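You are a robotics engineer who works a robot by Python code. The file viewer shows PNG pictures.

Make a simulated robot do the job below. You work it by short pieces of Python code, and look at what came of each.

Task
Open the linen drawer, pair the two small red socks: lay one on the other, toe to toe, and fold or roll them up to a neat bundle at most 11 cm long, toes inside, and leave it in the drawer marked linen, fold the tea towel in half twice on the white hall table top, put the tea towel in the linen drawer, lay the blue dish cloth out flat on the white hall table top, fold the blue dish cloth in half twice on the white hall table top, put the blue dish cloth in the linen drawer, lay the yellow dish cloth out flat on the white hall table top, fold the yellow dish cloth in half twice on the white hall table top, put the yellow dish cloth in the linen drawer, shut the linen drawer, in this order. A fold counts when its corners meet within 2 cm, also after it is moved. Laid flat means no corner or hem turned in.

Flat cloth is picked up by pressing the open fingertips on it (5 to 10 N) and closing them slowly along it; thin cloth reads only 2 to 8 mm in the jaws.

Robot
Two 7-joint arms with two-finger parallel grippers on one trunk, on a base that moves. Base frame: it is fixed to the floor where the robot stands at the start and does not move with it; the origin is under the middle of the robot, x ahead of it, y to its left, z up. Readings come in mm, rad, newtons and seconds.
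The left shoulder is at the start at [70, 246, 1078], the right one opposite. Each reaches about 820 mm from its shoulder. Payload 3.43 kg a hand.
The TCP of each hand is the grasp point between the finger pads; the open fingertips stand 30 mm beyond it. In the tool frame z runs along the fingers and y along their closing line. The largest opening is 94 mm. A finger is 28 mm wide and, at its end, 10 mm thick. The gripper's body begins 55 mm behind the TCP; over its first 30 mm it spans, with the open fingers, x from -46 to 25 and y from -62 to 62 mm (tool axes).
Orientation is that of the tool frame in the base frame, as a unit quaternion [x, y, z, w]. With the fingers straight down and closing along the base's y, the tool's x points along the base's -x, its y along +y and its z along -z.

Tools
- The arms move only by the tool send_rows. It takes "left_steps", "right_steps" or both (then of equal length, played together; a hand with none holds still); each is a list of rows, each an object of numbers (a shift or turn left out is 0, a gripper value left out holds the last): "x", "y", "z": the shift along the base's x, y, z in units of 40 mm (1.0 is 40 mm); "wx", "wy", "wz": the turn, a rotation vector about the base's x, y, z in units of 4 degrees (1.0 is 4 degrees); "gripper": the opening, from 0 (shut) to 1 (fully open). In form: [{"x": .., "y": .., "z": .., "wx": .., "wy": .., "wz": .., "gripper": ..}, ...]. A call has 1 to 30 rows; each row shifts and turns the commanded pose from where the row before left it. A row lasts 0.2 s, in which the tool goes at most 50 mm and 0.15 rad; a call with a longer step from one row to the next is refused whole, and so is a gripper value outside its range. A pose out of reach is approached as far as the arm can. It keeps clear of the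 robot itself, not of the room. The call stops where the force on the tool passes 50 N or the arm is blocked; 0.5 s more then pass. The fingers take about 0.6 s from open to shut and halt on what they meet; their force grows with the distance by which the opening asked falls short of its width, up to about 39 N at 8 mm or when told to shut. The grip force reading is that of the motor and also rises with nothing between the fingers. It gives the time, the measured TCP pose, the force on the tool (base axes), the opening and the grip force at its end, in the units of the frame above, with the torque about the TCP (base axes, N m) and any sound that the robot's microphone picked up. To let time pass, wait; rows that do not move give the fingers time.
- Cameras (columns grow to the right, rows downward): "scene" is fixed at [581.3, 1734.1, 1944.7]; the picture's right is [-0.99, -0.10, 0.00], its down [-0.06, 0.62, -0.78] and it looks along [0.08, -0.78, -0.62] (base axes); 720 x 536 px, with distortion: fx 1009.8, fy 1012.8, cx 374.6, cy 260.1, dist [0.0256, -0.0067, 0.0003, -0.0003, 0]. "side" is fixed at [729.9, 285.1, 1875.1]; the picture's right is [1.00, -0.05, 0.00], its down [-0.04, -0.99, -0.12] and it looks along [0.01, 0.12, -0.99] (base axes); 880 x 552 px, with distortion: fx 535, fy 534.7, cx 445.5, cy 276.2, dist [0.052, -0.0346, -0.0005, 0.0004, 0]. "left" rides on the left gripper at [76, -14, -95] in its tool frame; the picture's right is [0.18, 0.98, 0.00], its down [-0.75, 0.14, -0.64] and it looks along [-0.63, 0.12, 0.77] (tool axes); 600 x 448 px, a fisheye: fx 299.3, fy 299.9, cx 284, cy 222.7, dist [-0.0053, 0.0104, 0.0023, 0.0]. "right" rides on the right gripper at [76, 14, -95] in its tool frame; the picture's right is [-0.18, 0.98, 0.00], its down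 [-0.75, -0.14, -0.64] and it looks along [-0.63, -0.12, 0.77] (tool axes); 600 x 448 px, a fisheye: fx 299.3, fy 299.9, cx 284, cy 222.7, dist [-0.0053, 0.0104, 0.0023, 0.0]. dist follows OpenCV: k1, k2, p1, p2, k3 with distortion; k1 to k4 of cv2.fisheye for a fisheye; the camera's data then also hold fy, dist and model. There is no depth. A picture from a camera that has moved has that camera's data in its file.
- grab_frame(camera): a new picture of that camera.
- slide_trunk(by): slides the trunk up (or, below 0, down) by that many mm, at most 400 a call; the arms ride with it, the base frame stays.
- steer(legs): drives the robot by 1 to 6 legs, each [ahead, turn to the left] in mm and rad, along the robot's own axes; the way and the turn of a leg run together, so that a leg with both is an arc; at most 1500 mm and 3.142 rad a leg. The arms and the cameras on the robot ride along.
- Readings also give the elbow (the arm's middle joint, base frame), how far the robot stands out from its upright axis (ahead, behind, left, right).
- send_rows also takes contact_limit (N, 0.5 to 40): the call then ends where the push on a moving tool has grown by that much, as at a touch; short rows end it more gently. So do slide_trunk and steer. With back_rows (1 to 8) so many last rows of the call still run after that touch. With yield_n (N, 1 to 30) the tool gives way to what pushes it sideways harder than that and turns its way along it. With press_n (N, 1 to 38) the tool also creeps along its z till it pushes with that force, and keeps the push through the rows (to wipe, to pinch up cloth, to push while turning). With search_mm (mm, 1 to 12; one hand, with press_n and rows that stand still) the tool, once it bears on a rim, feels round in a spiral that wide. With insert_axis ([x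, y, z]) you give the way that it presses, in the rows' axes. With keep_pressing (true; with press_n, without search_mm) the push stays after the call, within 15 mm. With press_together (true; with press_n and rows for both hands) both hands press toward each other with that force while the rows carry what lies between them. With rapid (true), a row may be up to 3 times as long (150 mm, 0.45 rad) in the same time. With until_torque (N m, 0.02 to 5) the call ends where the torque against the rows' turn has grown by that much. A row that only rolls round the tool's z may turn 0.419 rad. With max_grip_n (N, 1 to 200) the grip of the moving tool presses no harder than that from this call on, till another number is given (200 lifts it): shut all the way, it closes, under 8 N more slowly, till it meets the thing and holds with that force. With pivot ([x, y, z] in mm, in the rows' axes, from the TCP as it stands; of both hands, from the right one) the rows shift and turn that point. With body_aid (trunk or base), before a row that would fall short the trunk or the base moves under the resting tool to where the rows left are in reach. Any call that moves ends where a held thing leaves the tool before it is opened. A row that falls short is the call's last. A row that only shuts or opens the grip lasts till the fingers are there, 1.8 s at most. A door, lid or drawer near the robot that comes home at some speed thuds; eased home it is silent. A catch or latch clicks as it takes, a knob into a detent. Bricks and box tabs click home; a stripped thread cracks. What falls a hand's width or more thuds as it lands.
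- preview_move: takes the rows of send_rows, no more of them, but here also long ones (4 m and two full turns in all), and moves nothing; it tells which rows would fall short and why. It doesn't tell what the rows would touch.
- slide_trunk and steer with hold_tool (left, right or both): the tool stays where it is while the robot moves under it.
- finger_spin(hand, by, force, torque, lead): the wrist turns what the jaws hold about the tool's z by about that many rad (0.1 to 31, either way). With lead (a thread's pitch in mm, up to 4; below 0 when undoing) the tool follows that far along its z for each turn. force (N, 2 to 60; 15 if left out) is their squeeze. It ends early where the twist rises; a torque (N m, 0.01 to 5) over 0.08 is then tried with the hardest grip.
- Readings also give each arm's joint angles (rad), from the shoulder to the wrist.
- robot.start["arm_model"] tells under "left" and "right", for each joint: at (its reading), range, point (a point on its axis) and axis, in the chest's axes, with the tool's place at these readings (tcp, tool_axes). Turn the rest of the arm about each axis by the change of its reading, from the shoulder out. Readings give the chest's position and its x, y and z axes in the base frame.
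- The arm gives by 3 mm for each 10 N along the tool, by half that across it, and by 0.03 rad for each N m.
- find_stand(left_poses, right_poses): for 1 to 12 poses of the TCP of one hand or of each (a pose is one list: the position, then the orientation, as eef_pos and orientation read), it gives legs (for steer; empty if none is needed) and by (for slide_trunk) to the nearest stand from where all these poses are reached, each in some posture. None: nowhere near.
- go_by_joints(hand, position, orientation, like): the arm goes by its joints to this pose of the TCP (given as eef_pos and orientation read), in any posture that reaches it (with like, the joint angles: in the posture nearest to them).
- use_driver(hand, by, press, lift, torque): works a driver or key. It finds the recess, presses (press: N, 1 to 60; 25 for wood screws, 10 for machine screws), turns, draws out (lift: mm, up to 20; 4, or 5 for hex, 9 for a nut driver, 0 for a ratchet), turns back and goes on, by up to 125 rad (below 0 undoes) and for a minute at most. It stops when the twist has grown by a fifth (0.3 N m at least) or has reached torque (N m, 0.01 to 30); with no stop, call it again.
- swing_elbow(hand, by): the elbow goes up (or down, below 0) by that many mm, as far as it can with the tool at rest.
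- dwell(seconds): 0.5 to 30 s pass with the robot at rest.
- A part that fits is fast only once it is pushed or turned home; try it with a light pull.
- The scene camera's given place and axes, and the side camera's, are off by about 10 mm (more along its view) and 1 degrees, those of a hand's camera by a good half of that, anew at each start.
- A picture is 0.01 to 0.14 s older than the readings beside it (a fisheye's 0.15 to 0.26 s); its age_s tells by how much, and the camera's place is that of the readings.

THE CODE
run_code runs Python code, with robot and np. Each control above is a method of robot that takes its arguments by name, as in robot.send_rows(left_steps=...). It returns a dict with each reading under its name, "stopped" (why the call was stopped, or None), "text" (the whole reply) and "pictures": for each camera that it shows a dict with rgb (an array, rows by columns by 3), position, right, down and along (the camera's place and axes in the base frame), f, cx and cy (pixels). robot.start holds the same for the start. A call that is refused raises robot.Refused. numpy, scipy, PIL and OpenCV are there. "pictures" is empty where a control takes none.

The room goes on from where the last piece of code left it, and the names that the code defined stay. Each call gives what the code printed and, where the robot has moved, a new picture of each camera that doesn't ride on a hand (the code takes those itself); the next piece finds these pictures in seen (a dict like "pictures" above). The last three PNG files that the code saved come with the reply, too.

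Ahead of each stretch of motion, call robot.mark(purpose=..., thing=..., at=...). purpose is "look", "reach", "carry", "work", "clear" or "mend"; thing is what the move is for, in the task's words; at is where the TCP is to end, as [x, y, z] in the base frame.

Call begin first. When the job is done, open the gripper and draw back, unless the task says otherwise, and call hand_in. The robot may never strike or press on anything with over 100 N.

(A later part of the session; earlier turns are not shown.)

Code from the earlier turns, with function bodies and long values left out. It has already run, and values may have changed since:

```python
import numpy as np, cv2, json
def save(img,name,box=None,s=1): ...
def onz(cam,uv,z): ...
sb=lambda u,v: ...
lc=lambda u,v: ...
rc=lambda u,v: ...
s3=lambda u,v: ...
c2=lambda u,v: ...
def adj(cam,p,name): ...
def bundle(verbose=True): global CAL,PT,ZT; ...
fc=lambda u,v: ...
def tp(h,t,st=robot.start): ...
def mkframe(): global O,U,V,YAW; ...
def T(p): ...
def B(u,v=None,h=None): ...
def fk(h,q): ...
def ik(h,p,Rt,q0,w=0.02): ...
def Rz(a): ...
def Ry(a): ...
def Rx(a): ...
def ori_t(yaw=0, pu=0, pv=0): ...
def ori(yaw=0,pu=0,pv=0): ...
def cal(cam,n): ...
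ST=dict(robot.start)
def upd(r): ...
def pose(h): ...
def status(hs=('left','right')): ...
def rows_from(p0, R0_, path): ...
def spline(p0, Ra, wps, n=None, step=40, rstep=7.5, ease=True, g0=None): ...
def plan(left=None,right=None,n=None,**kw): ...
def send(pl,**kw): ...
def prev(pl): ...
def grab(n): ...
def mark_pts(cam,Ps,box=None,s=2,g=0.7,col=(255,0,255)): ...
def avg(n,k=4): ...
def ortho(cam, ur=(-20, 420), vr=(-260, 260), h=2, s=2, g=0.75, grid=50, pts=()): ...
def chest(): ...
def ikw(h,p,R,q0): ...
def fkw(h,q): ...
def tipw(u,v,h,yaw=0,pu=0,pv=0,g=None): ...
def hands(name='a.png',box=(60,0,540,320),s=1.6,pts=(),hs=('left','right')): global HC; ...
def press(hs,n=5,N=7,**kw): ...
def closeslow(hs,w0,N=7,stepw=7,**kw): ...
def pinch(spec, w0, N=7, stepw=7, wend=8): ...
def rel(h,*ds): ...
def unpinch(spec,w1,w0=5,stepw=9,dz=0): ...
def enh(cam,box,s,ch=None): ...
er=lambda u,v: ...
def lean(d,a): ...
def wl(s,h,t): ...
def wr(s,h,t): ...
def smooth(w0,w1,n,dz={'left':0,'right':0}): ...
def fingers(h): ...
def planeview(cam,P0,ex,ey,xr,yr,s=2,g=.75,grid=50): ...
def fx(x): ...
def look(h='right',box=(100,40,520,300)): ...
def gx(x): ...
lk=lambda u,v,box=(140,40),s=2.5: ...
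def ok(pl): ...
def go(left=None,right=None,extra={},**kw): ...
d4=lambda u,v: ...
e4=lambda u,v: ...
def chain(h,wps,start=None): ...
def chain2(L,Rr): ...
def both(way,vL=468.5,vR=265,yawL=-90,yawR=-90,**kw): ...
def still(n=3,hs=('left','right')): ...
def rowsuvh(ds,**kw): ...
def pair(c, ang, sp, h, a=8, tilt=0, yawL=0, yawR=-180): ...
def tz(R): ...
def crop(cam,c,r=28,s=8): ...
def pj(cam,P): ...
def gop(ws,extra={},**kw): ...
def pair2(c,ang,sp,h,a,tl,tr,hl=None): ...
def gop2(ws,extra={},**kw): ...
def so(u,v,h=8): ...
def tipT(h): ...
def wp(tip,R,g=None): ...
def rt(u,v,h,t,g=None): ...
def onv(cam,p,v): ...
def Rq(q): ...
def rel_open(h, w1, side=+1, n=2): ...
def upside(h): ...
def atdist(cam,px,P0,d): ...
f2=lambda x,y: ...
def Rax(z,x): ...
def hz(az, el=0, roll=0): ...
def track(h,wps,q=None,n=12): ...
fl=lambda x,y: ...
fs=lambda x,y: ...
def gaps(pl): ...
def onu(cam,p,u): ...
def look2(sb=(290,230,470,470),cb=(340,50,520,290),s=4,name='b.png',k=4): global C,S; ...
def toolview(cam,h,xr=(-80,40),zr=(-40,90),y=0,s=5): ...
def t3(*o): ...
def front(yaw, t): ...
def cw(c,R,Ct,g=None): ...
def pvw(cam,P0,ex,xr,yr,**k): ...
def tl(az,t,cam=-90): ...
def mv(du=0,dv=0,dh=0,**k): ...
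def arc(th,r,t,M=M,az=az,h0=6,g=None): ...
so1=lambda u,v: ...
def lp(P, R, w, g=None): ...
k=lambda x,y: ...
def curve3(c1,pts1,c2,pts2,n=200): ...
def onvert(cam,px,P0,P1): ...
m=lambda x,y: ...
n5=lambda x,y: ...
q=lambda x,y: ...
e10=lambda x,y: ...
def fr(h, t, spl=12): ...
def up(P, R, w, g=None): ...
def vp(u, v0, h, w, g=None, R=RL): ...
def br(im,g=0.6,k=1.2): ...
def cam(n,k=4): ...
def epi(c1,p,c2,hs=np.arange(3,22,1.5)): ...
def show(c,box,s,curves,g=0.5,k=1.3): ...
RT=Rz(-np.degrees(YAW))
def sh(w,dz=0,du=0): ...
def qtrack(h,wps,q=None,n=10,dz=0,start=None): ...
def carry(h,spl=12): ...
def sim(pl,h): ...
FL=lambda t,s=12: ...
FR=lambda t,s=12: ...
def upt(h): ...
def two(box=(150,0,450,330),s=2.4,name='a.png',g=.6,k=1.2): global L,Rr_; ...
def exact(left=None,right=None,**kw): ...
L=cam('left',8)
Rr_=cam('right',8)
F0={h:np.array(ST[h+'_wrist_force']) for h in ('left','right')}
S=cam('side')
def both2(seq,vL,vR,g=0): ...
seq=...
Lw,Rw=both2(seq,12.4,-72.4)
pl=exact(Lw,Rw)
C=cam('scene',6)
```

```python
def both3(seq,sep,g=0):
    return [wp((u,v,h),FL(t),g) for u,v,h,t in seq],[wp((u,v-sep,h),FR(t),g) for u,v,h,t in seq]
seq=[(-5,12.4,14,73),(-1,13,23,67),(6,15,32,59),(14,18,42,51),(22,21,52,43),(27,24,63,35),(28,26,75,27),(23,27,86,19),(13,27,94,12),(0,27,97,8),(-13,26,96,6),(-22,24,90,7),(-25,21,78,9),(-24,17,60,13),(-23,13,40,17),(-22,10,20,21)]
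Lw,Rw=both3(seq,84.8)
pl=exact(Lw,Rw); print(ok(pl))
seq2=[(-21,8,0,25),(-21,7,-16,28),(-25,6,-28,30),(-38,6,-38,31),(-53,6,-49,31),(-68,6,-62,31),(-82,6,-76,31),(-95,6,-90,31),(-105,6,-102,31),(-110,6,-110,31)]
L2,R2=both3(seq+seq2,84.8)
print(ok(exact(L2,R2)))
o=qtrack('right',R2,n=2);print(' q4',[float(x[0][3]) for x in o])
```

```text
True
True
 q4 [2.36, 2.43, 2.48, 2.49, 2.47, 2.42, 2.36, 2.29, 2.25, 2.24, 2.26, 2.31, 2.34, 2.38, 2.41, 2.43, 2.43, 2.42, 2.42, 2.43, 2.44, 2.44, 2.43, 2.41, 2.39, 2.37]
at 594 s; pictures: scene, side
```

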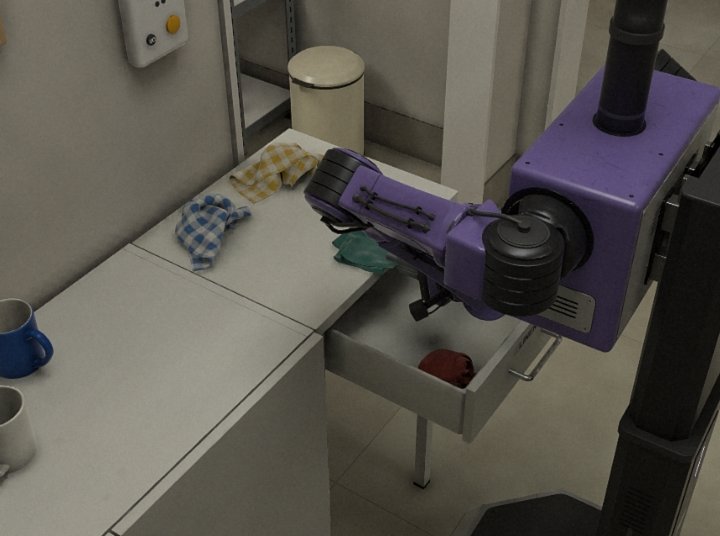

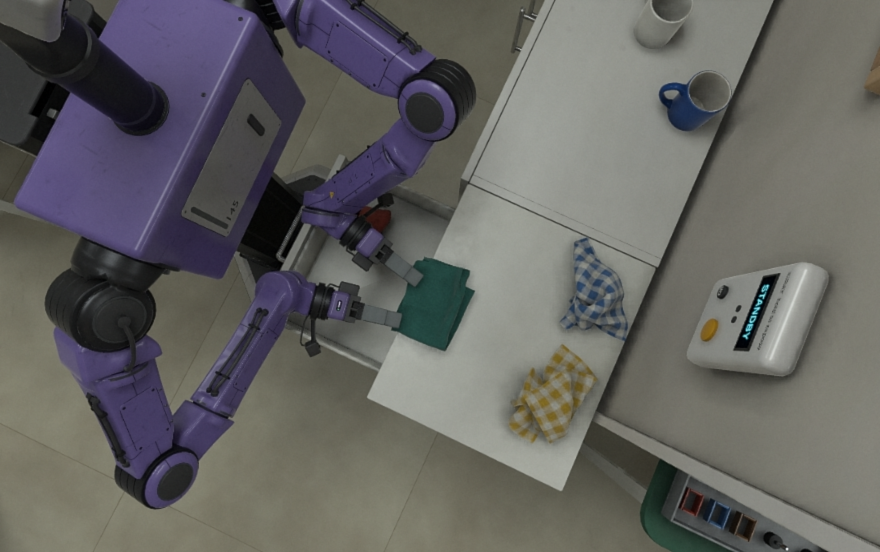

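```python
seq=seq[:11]+[(-22,21,90,6),(-25,14,78,7),(-24,6,60,9),(-23,-2,40,11),(-22,-8,20,14)]
seq2=[(-21,-11,0,17),(-21,-12,-16,20),(-25,-12,-28,22),(-38,-12,-38,24),(-53,-12,-49,25),(-68,-12,-62,27),(-82,-12,-76,29),(-95,-12,-90,31),(-105,-12,-102,31),(-110,-12,-110,31)]
L2,R2=both3(seq+seq2,84.8)
o=qtrack('right',R2,n=2);print(' q4',[float(x[0][3]) for x in o])
if ok(exact(L2,R2)):
    robot.mark(purpose='carry',thing='tea towel',at=[float(x) for x in L2[-1][0]])
    r=send(exact(L2[:17],R2[:17])); status()
two(box=(100,0,500,330),s=1.9)
C=cam('scene',6);save(br(C['rgb'],.5,1.25),'b.png',box=(320,200,480,380),s=5)
```

```text
q4 [2.36, 2.43, 2.48, 2.49, 2.47, 2.42, 2.36, 2.29, 2.25, 2.24, 2.26, 2.3, 2.33, 2.35, 2.36, 2.38, 2.38, 2.38, 2.39, 2.42, 2.44, 2.45, 2.44, 2.43, 2.41, 2.39]
left tcp [-29.8  -4.8  27.9] tip [-21.3 -10.8  -0.3] z [ 0.28 -0.2  -0.94] x [ 0.12  0.98 -0.17] F [-0.2 -0.7 -0.9] w 4.0 g 31.8 q [ 2.01  0.05  0.87  2.02 -1.66 -0.81  0.61]
right tcp [ -29.8 -101.7   27.7] tip [-21.6 -95.8  -0.6] z [ 0.27  0.2  -0.94] x [ 0.13 -0.98 -0.17] F [-0.5  0.4  0.8] w 4.0 g 33.9 q [0.8  1.08 1.89 2.38 0.4  1.54 2.33]
t 597.8 stopped None chest [-413.   28.  328.]
at 599 s; pictures: scene, side, a.png, b.png
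```

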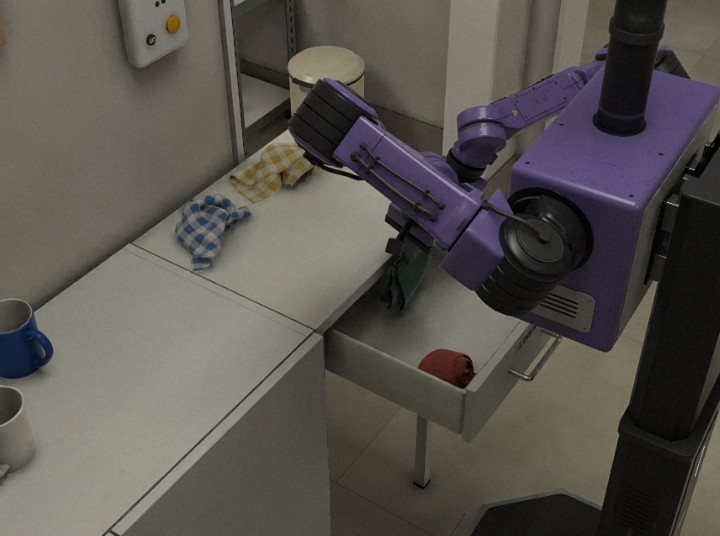

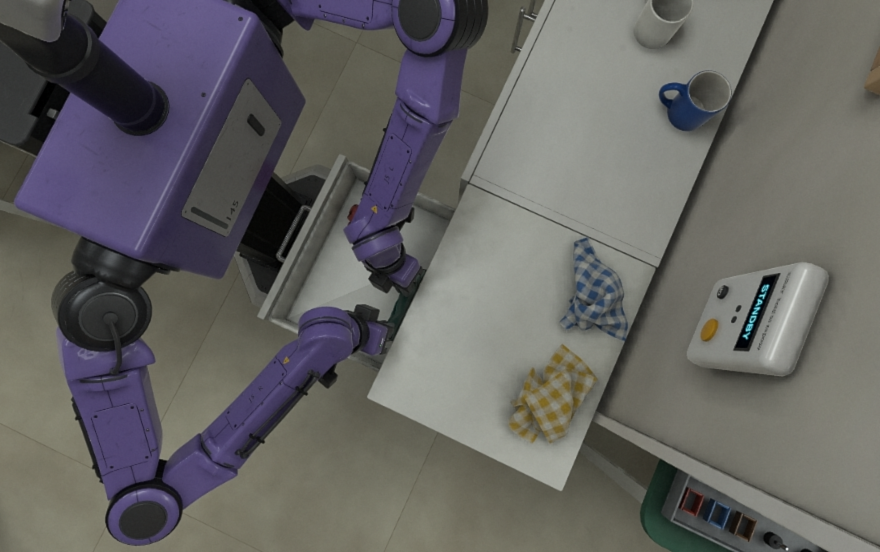

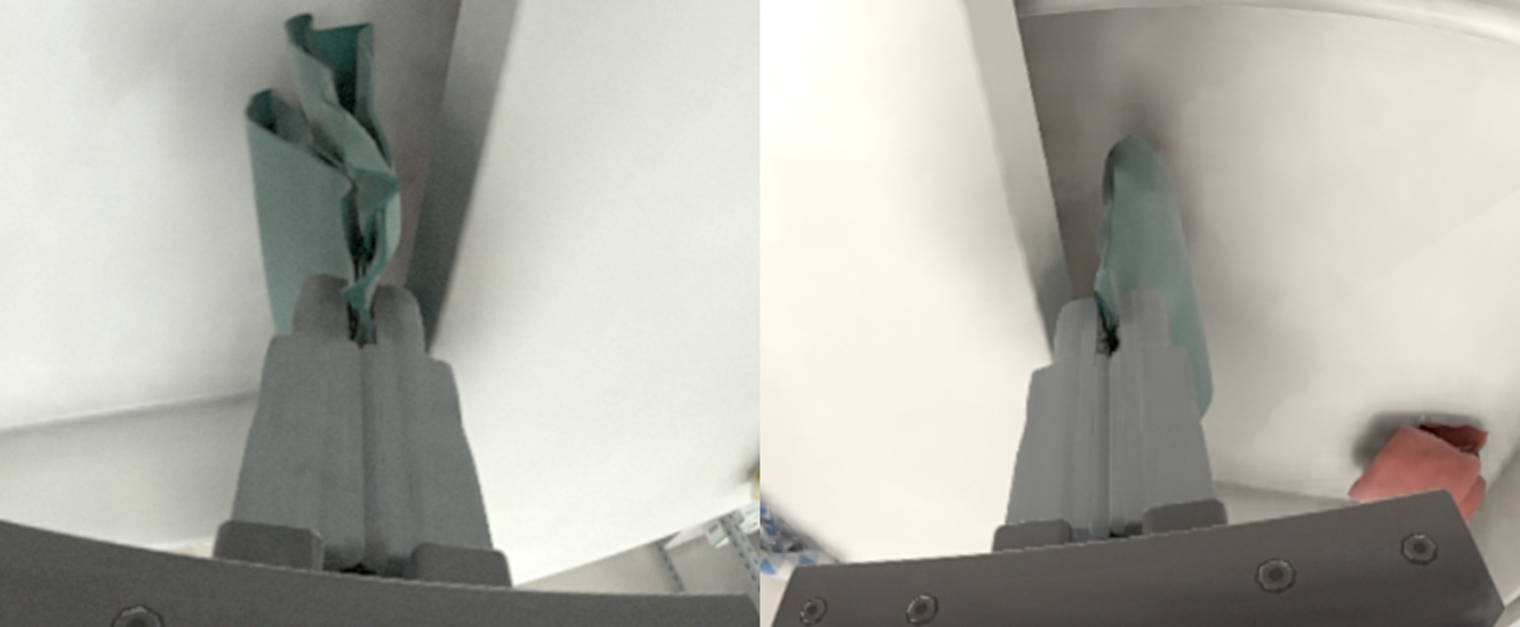

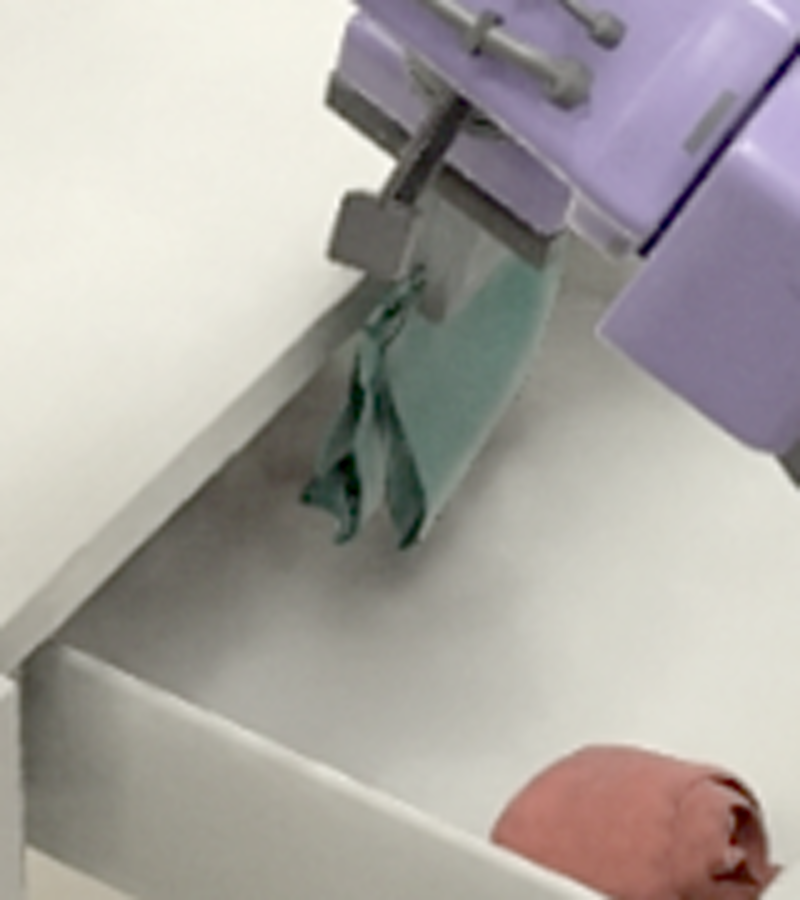

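```python
print(t3((L,(238,48)),(C,(401.6,309.4))), t3((L,(258,8)),(C,(389,308.6))), t3((L,(295,13)),(C,(380.4,299.6))))
print([np.round(onv(Rr_,(100+(1130-760)/1.9,137/1.9),v),1) for v in (-118,-110)])
```

```text
(array([ -27.8,   10.9, -105. ]), array([1.5, 1.5])) (array([-21.4,  43.5, -81.6]), array([1.8, 1.8])) (array([ -3.9,  44.3, -68.3]), array([1.7, 1.7]))
[array([  -8.2, -118. ,  -81.4]), array([  -3.2, -110. ,  -99.6])]
at 599 s; pictures: none, as the robot has not moved
```

```python
seq2=[(-21,-11,-9,19),(-22,-11,-17,21),(-30,-11,-22,23),(-42,-11,-27,24),(-55,-11,-35,25),(-68,-11,-46,26),(-81,-11,-59,27),(-93,-11,-73,28),(-103,-11,-87,28),(-111,-11,-99,28),(-117,-11,-107,28)]
L2,R2=both3(seq2,85)
pl=exact(L2,R2)
if ok(pl):
    r=send(pl); status()
two(box=(100,0,500,330),s=1.9)
C=cam('scene',6);save(br(C['rgb'],.5,1.25),'b.png',box=(320,230,500,400),s=5)
```

```text
left tcp [-130.9   -5.6  -80.4] tip [-117.3  -11.3 -106.5] z [ 0.46 -0.19 -0.87] x [ 0.15  0.98 -0.13] F [ 0.7 -0.4  0.2] w 4.0 g 32.4 q [ 1.62 -0.18  0.74  2.06 -2.18 -1.3   1.35]
right tcp [-130.1 -101.9  -80.3] tip [-116.5  -95.9 -106.4] z [ 0.45  0.2  -0.87] x [ 0.15 -0.98 -0.14] F [ 0.3 -0.5  1.2] w 4.0 g 33.0 q [ 0.42  1.09  1.61  2.4  -0.41  1.33  2.72]
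t 601.7 stopped None chest [-413.   28.  330.]
at 602 s; pictures: scene, side, a.png, b.png
```

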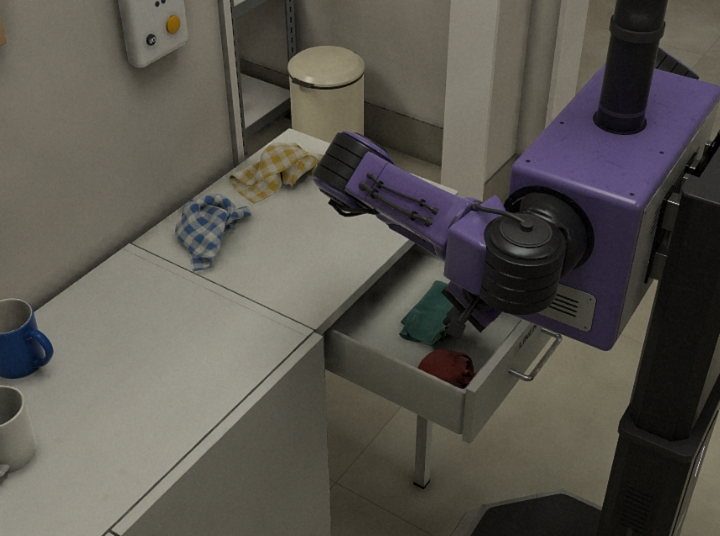

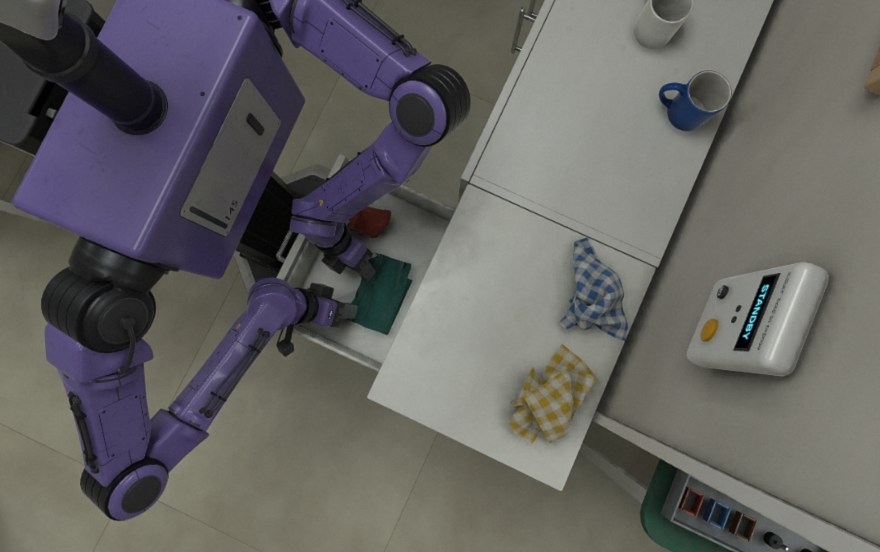

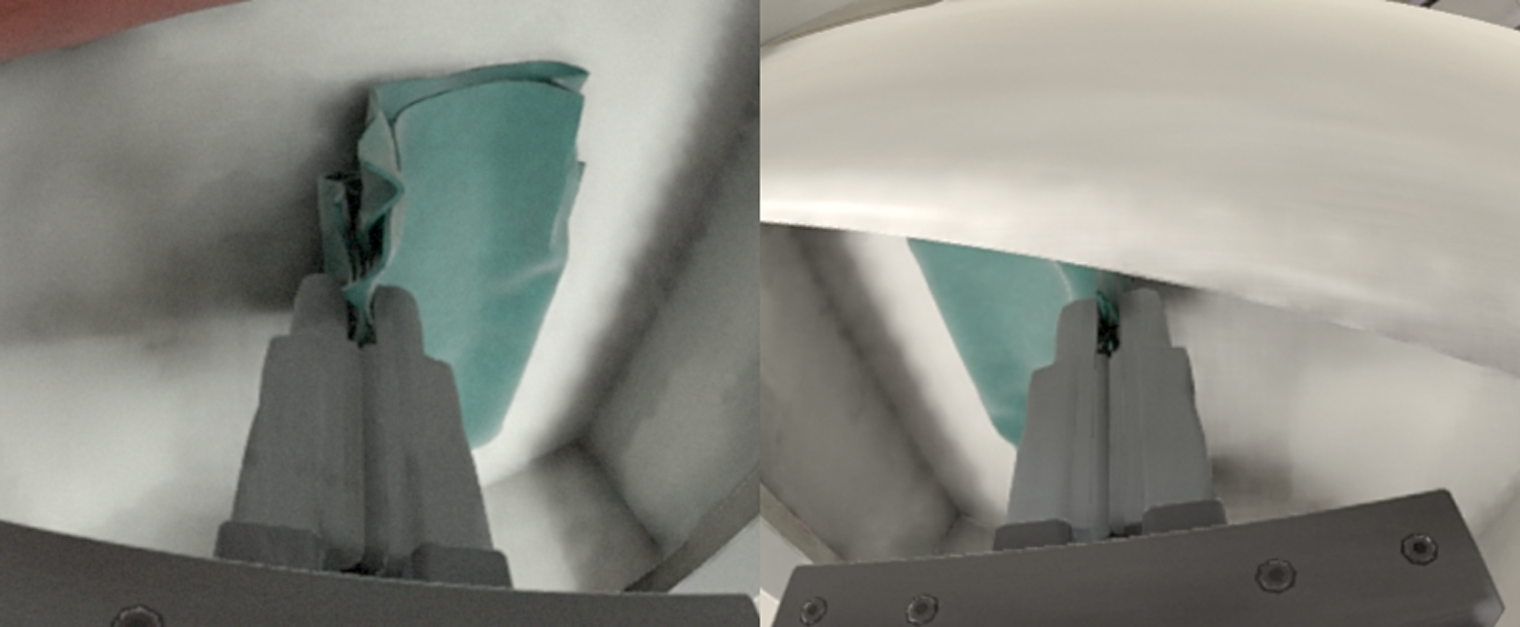

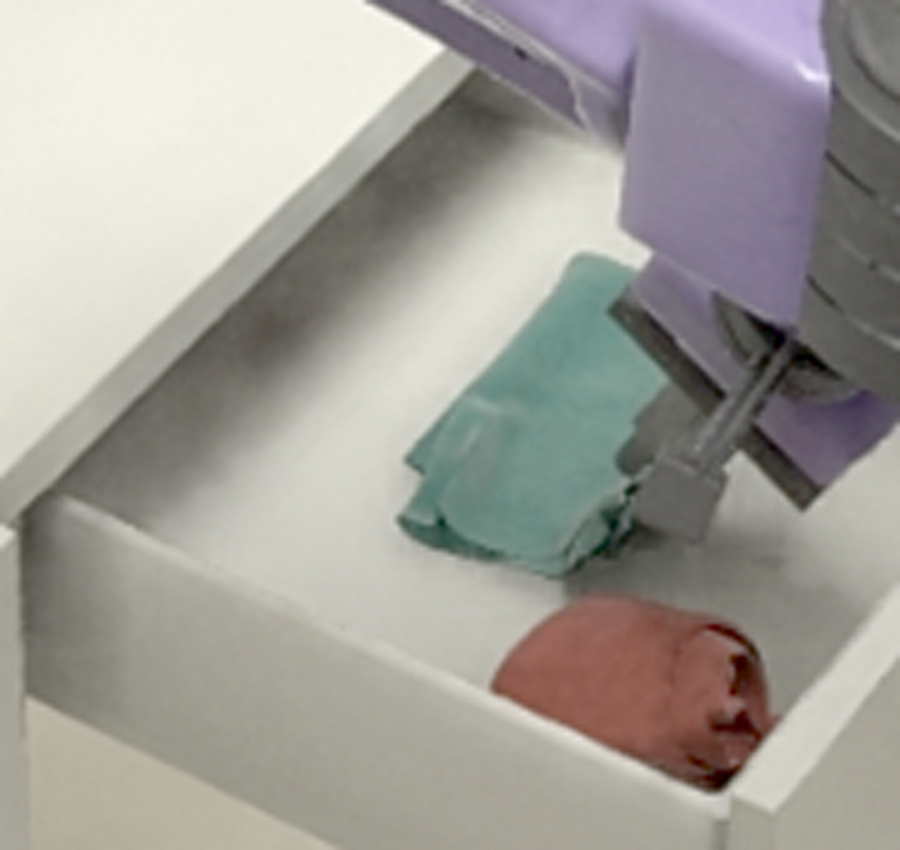

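```python
seq=[(-117.5,-107.5,10),(-118,-107.5,18),(-118.5,-107,26),(-120,-105,32),(-124,-99,34),(-128,-91,34),(-130,-81,34),(-130,-68,34)]
L2=[wp((u,-11,h),FL(28),w) for u,h,w in seq];R2=[wp((u,-96,h),FR(28),w) for u,h,w in seq]
pl=exact(L2,R2)
if ok(pl):
    robot.mark(purpose='clear',thing='tea towel',at=[float(x) for x in L2[-1][0]])
    r=send(pl); status()
two(box=(100,0,500,330),s=1.9)
C=cam('scene',6);save(br(C['rgb'],.5,1.25),'b.png',box=(380,270,480,390),s=8)
```

```text
8 rows: right hand would fall short: row 8 (row 8: joint 4 at its end (1 is at the shoulder); short by 12.0 mm and 0.0 rad; the last pose is in reach with the trunk moved by 50.0 mm; with body_aid the robot looks for a place from which the rows are in reach)
at 602 s; pictures: scene, side, a.png, b.png
```

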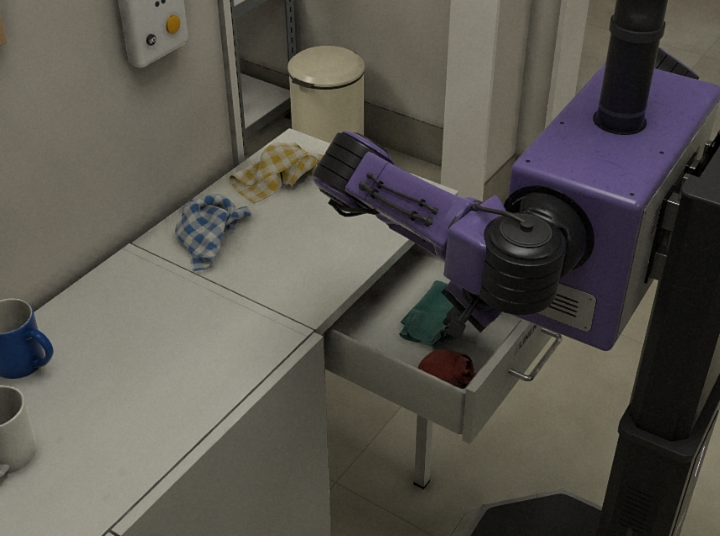

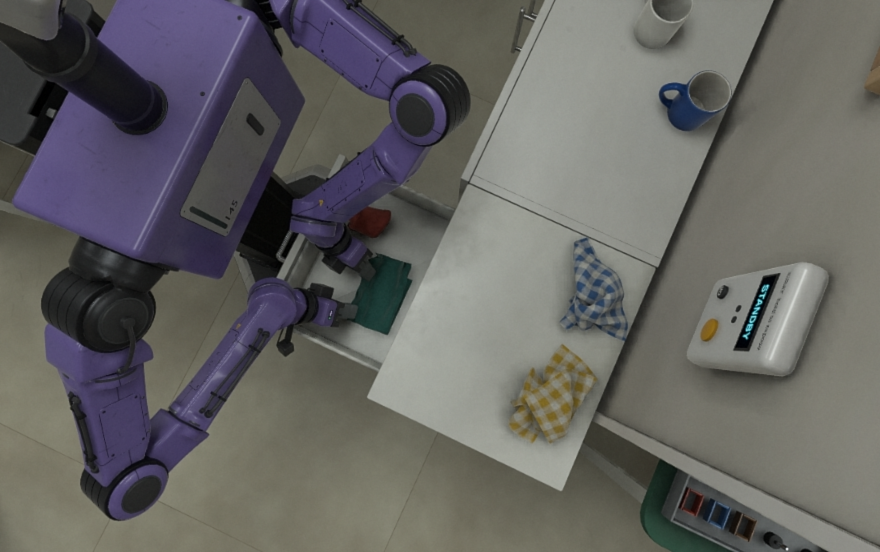

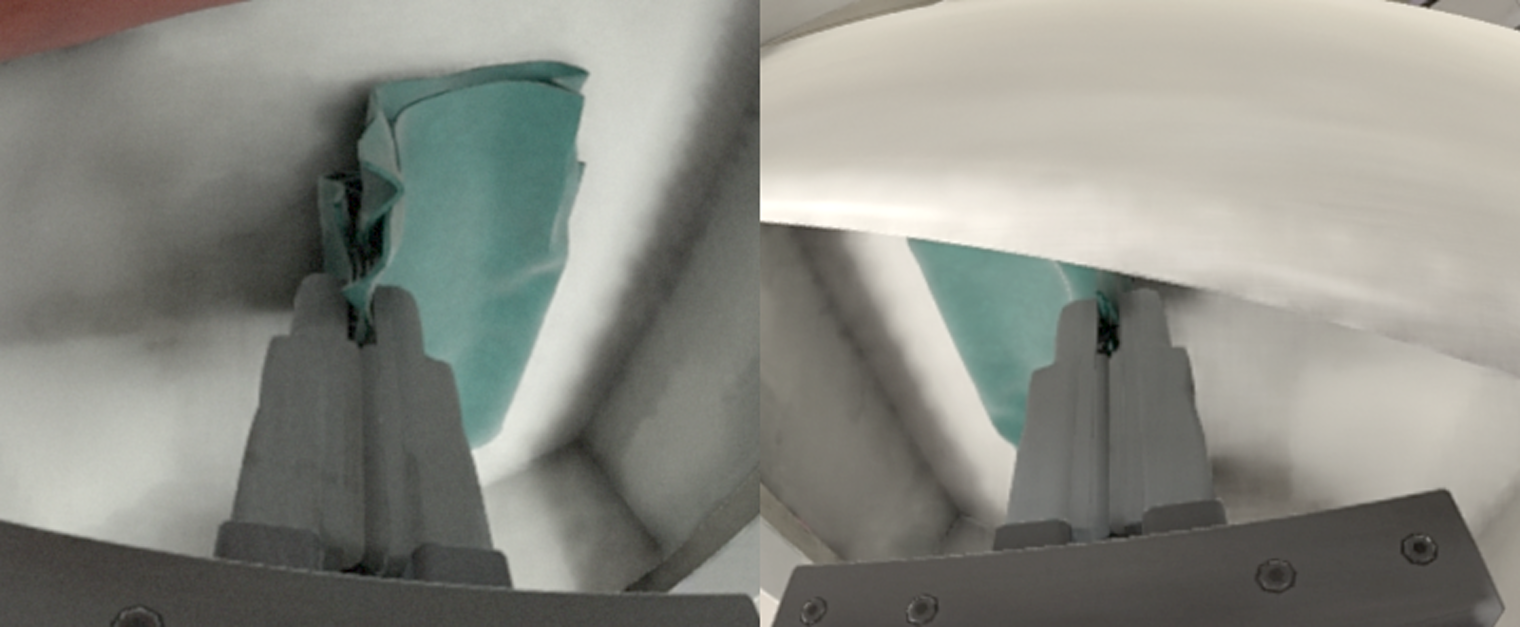

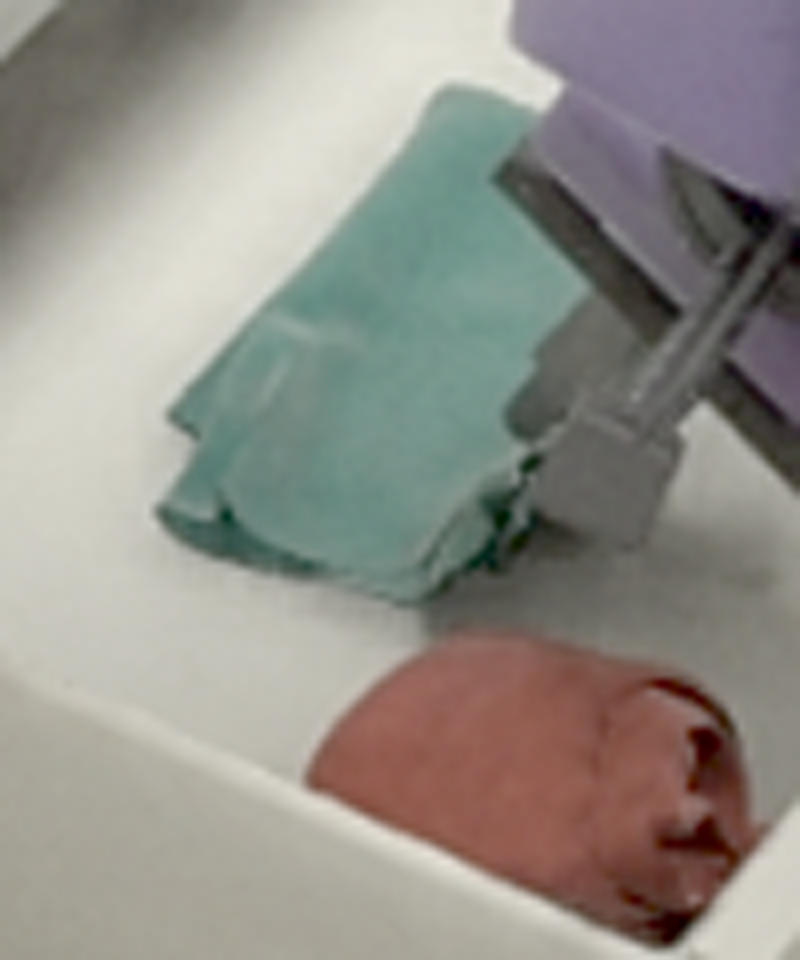

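```python
seq=[(-117.5,-107.5,10,28),(-118,-107.5,18,28),(-118.5,-107,26,28),(-121,-105,32,27),(-125,-100,34,25),(-129,-93,34,22),(-130,-84,34,19),(-128,-74,34,15)]
L2=[wp((u,-11,h),FL(t),w) for u,h,w,t in seq];R2=[wp((u,-96,h),FR(t),w) for u,h,w,t in seq]
pl=exact(L2,R2)
if ok(pl):
    robot.mark(purpose='clear',thing='tea towel',at=[float(x) for x in L2[-1][0]])
    r=send(pl); status()
two(box=(100,0,500,330),s=1.9)
C=cam('scene',6);save(br(C['rgb'],.5,1.25),'b.png',box=(380,270,480,390),s=8)
```

```text
left tcp [-134.8   -4.8  -45.4] tip [-127.7  -10.7  -74. ] z [ 0.24 -0.2  -0.95] x [ 0.12  0.98 -0.17] F [-0.1 -0.3 -0.8] w 34.9 g 0.2 q [ 1.76 -0.06  0.83  2.13 -1.99 -1.    1.06]
right tcp [-135.7 -101.9  -45.8] tip [-128.3  -96.1  -74.3] z [ 0.25  0.19 -0.95] x [ 0.12 -0.98 -0.17] F [-0.4 -0.1 -0.2] w 32.4 g 0.0 q [0.55 1.13 1.69 2.49 0.01 1.44 2.56]
t 604.5 stopped None chest [-413.   28.  330.]
at 604 s; pictures: scene, side, a.png, b.png
```

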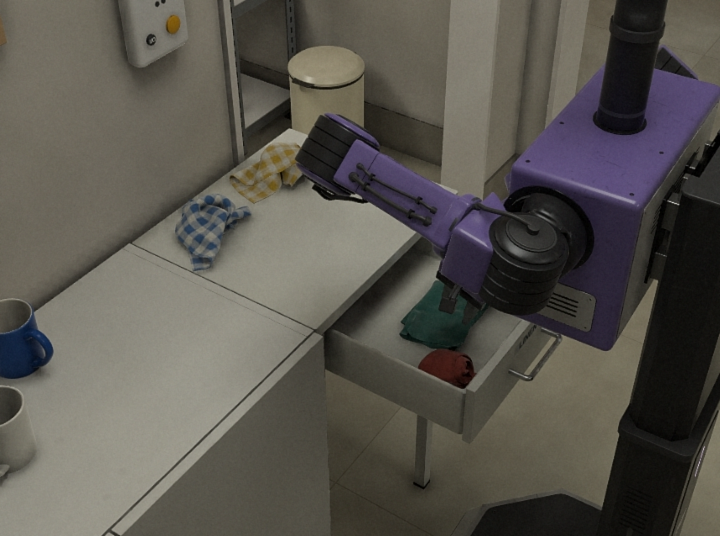

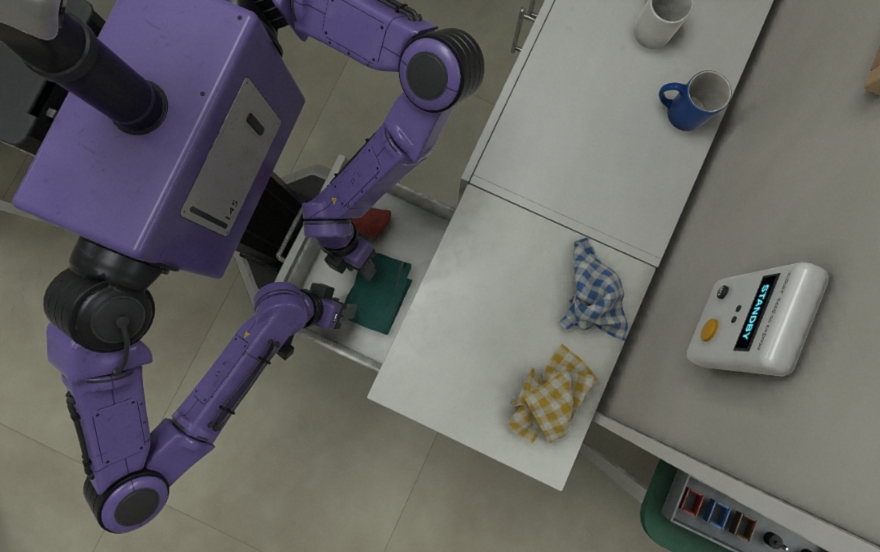

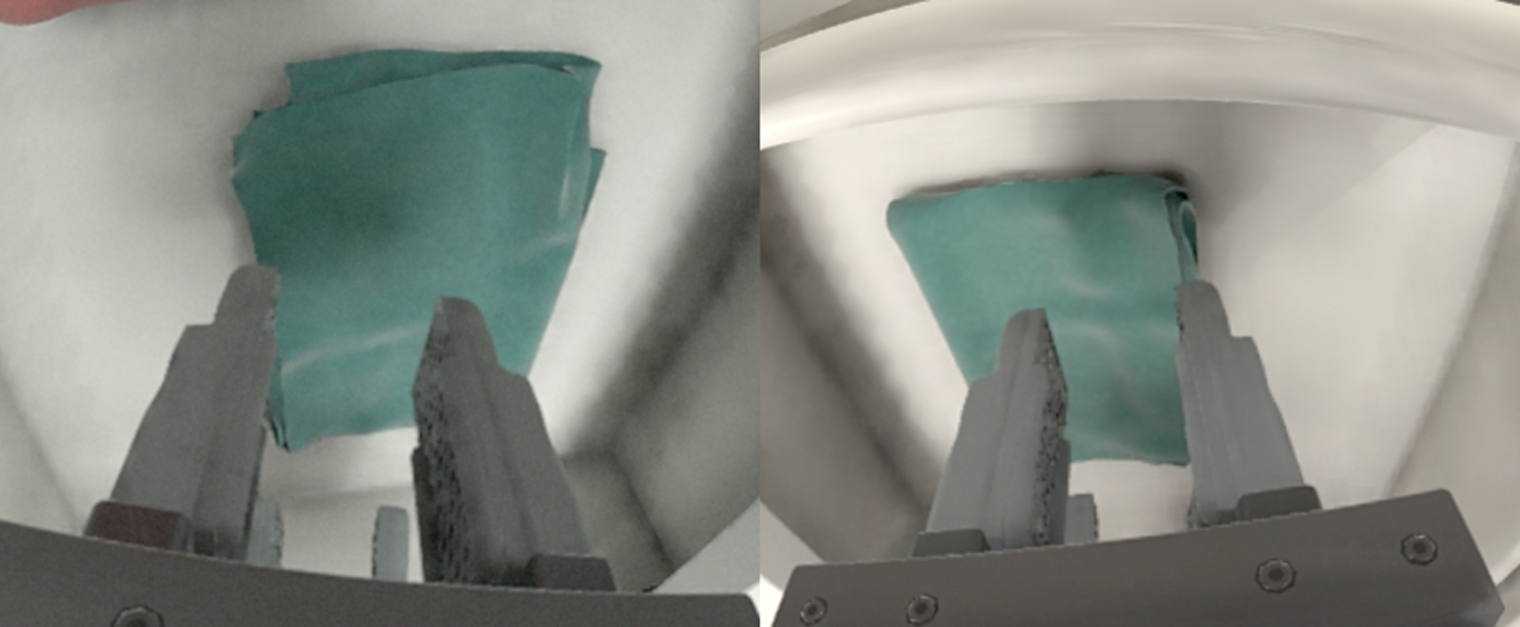

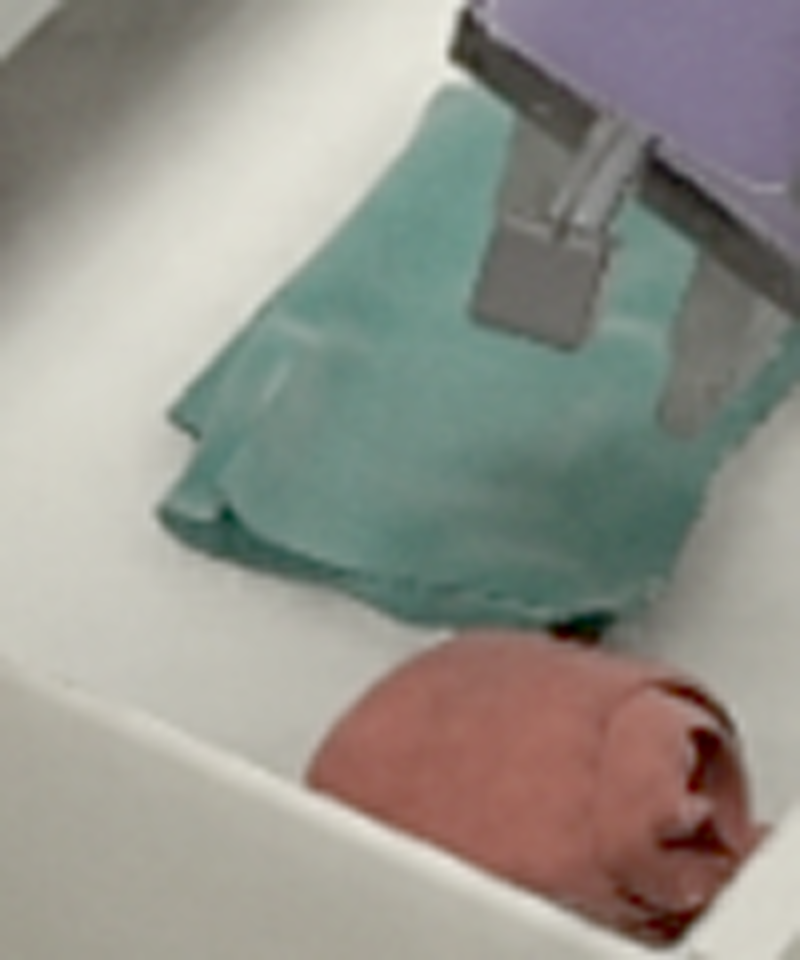

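```python
L=cam('left',12); LA=L; C=cam('scene',10); S=cam('side',8)
save(br(L['rgb'],.5,1.3),'a.png',box=(210,20,290,120),s=10)
save(br(C['rgb'],.5,1.3),'b.png',box=(425,330,475,360),s=20)
save(br(ortho(S,ur=(-200,20),vr=(-160,120),h=-118,s=3)),'c.png')
for nm,p in dict(C=(251,33),C2=(253.5,54),A=(233,58.5),D1=(223,72),D2=(222.5,94)).items():
    print(nm,[np.round(T(onz(L,p,846.9+h)),1) for h in (-124,-120,-116,-112)])
```

```text
C [array([-136.5,   37.6, -124. ]), array([-137.1,   38.7, -120. ]), array([-137.7,   39.8, -116. ]), array([-138.2,   40.8, -112. ])]
C2 [array([-134.8,   26.4, -124. ]), array([-135.4,   27.8, -120. ]), array([-136. ,   29.2, -116. ]), array([-136.6,   30.6, -112. ])]
A [array([-144.9,   24.3, -124. ]), array([-145.2,   25.8, -120. ]), array([-145.5,   27.2, -116. ]), array([-145.9,   28.7, -112. ])]
D1 [array([-149.8,   17.2, -124. ]), array([-150. ,   18.8, -120. ]), array([-150.2,   20.5, -116. ]), array([-150.4,   22.1, -112. ])]
D2 [array([-150.2,    4.5, -124. ]), array([-150.4,    6.4, -120. ]), array([-150.6,    8.4, -116. ]), array([-150.8,   10.4, -112. ])]
at 604 s; pictures: a.png, b.png, c.png
```

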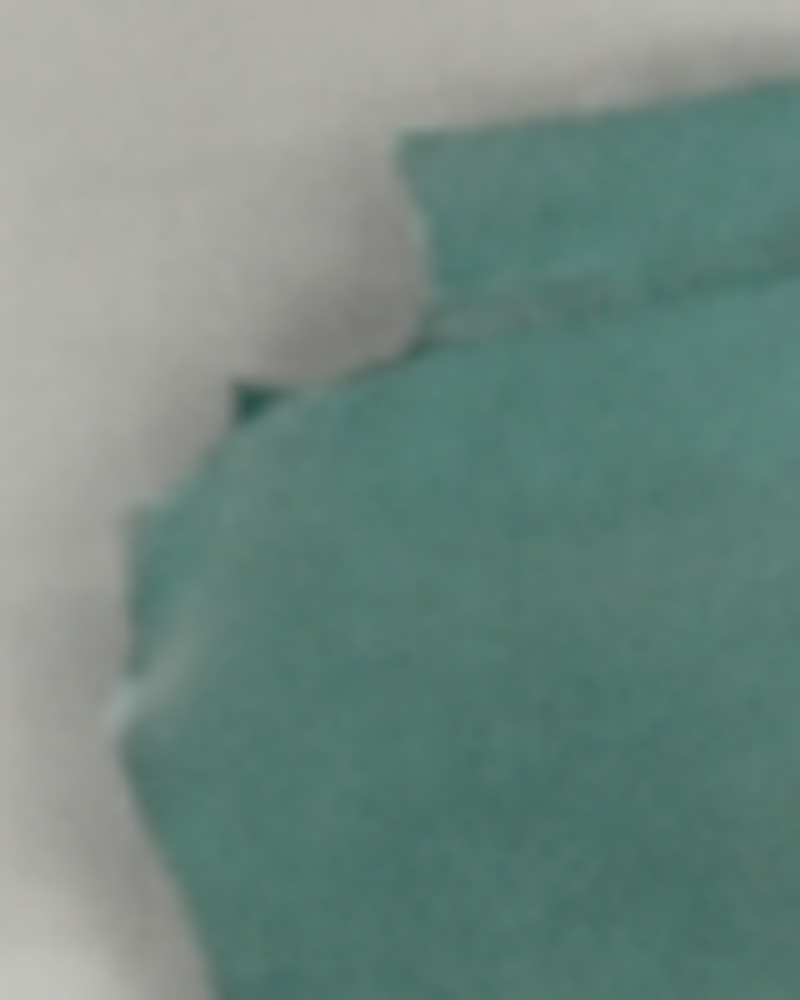

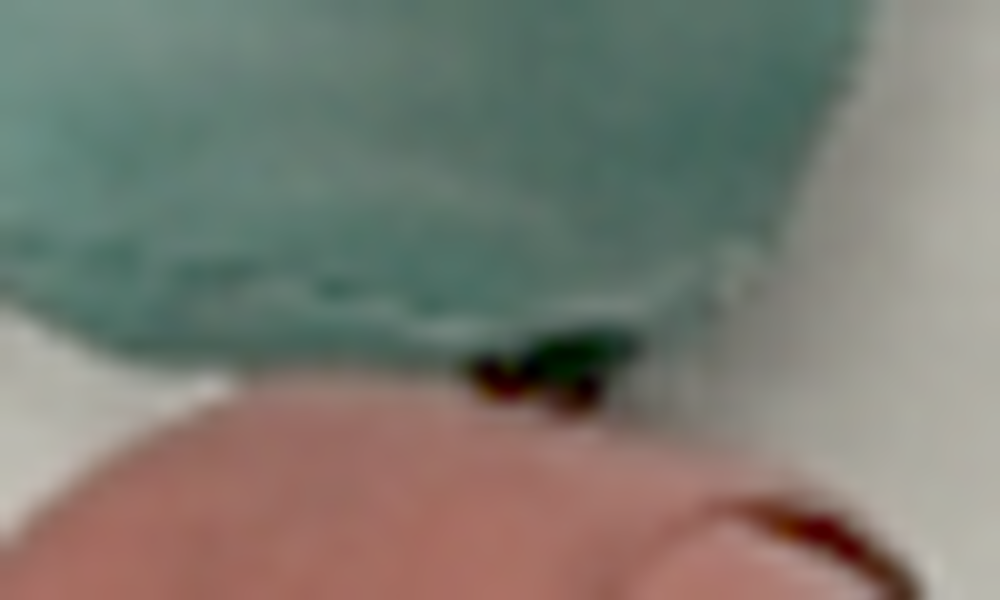

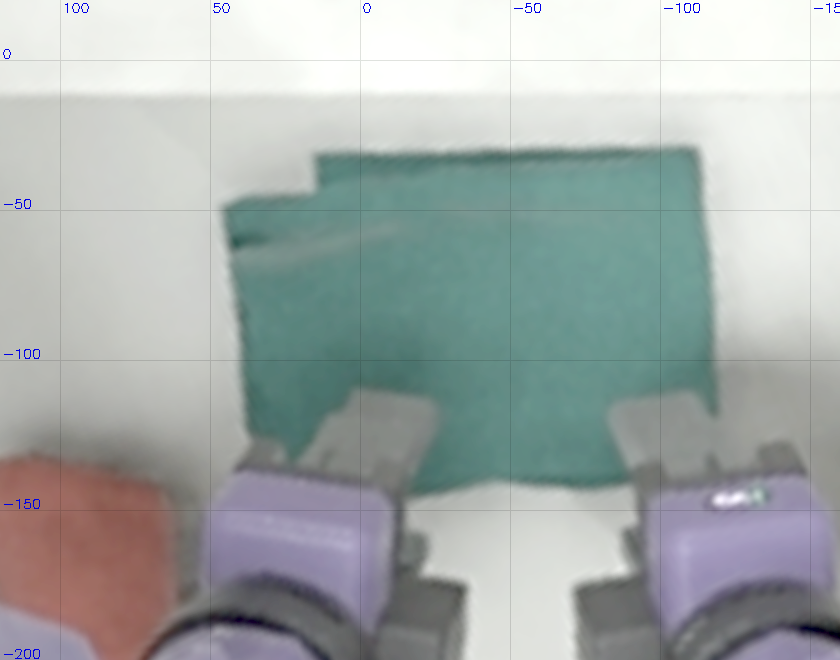

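```python
RT_=ori(0,0,-6)
def anc(u,v0,h0,w,R=RT_,g=None):
    y=R[:,1] if (R[:,1]@V)>0 else -R[:,1]
    tip=B(u,v0,h0)+y*w/2
    return (tip-30*R[:,2],R,w if g is None else g)
WL=[wp((-124,4,-62),ori(-60,8,-8),30),wp((-126,20,-70),ori(-25,3,-7),27),anc(-127,18,-92,26)]
WR=[wp((-75,-98,-42),FR(10),34),wp((-20,-110,45),FR(4,10),36),wp((90,-190,140),ori(90,0,0),40)]
pl=plan(left=WL,right=WR,step=30,rstep=8); print(len(pl['left_steps']),ok(pl)); print(gaps(pl))
print([np.round(T(p+30*R[:,2])) for p,R,g in sim(pl,'right')])
print(np.round(RT@FL(15),2),np.round(RT@ori(-60,8,-8),2),np.round(RT@ori(90),2))
```

```text
14 True
[ 82.  89. 100. 112. 128. 148. 171. 196. 224. 254. 286. 320. 352. 368.]
[array([-115.,  -96.,  -69.]), array([-93., -97., -56.]), array([-74., -98., -41.]), array([ -59., -100.,  -22.]), array([ -46., -102.,    1.]), array([ -33., -105.,   24.]), array([ -20., -110.,   45.]), array([  -5., -117.,   62.]), array([  11., -127.,   79.]), array([  28., -138.,   95.]), array([  46., -152.,  110.]), array([  64., -167.,  124.]), array([  81., -182.,  135.]), array([  90., -190.,  140.])]
[[ 0.12  0.96  0.25]
 [ 0.98 -0.07 -0.2 ]
 [-0.17  0.26 -0.95]] [[-0.49  0.86  0.14]
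 [ 0.85  0.5  -0.14]
 [-0.19  0.05 -0.98]] [[-0. -1.  0.]
 [-1.  0.  0.]
 [ 0.  0. -1.]]
at 604 s; pictures: scene, side
```

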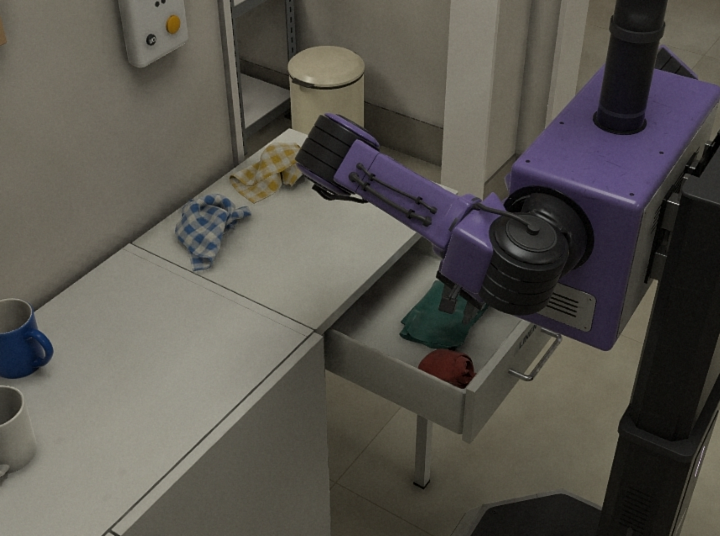

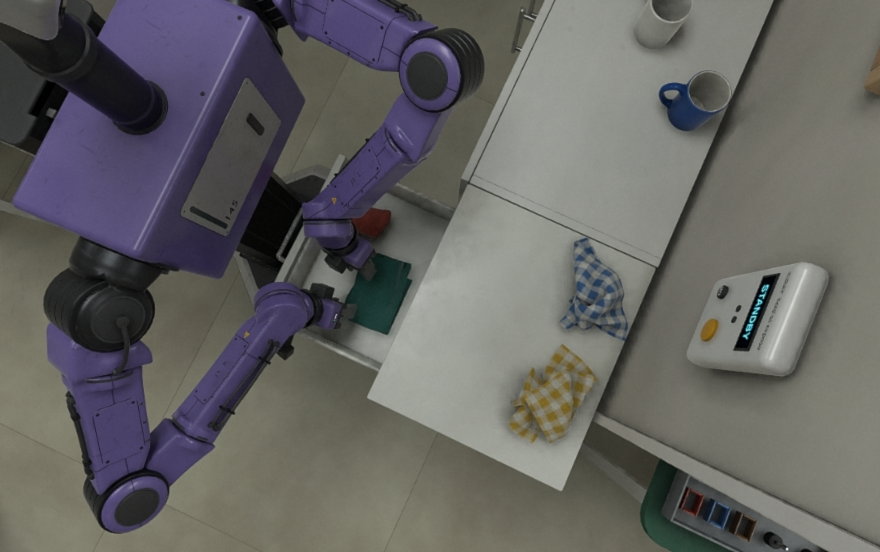

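```python
robot.mark(purpose='mend',thing='tea towel',at=[float(x) for x in anc(-127,18,-121,26)[0]])
r=send(pl); status()
L=cam('left',10); LB=L
save(br(L['rgb'],.55,1.25),'a.png',box=(180,80,400,280),s=5)
cur=[[onz(LA,p,846.9+h) for h in np.arange(-126,-108,2)] for p in ((250,33.3),(233,58.3),(223,71.5),(222,93),(253,52))]
save(show(L,(230,120,330,220),10,cur),'b.png')
```

```text
left tcp [-127.3   34.2  -63.8] tip [-127.2   31.3  -93.7] z [ 0.  -0.1 -1. ] x [-1. -0. -0.] F [ 0.3 -0.5 -0.2] w 27.0 g 0.1 q [ 1.65  0.16  0.87  2.05 -1.64 -0.98  2.22]
right tcp [  90.  -190.   170.2] tip [  90.  -190.1  140.2] z [-0. -0. -1.] x [ 0. -1.  0.] F [-0.4  0.5 -0.1] w 40.3 g 0.0 q [1.39 0.96 1.88 1.84 0.74 2.18 1.7 ]
t 607.8 stopped None chest [-413.   28.  328.]
at 608 s; pictures: scene, side, a.png, b.png
```

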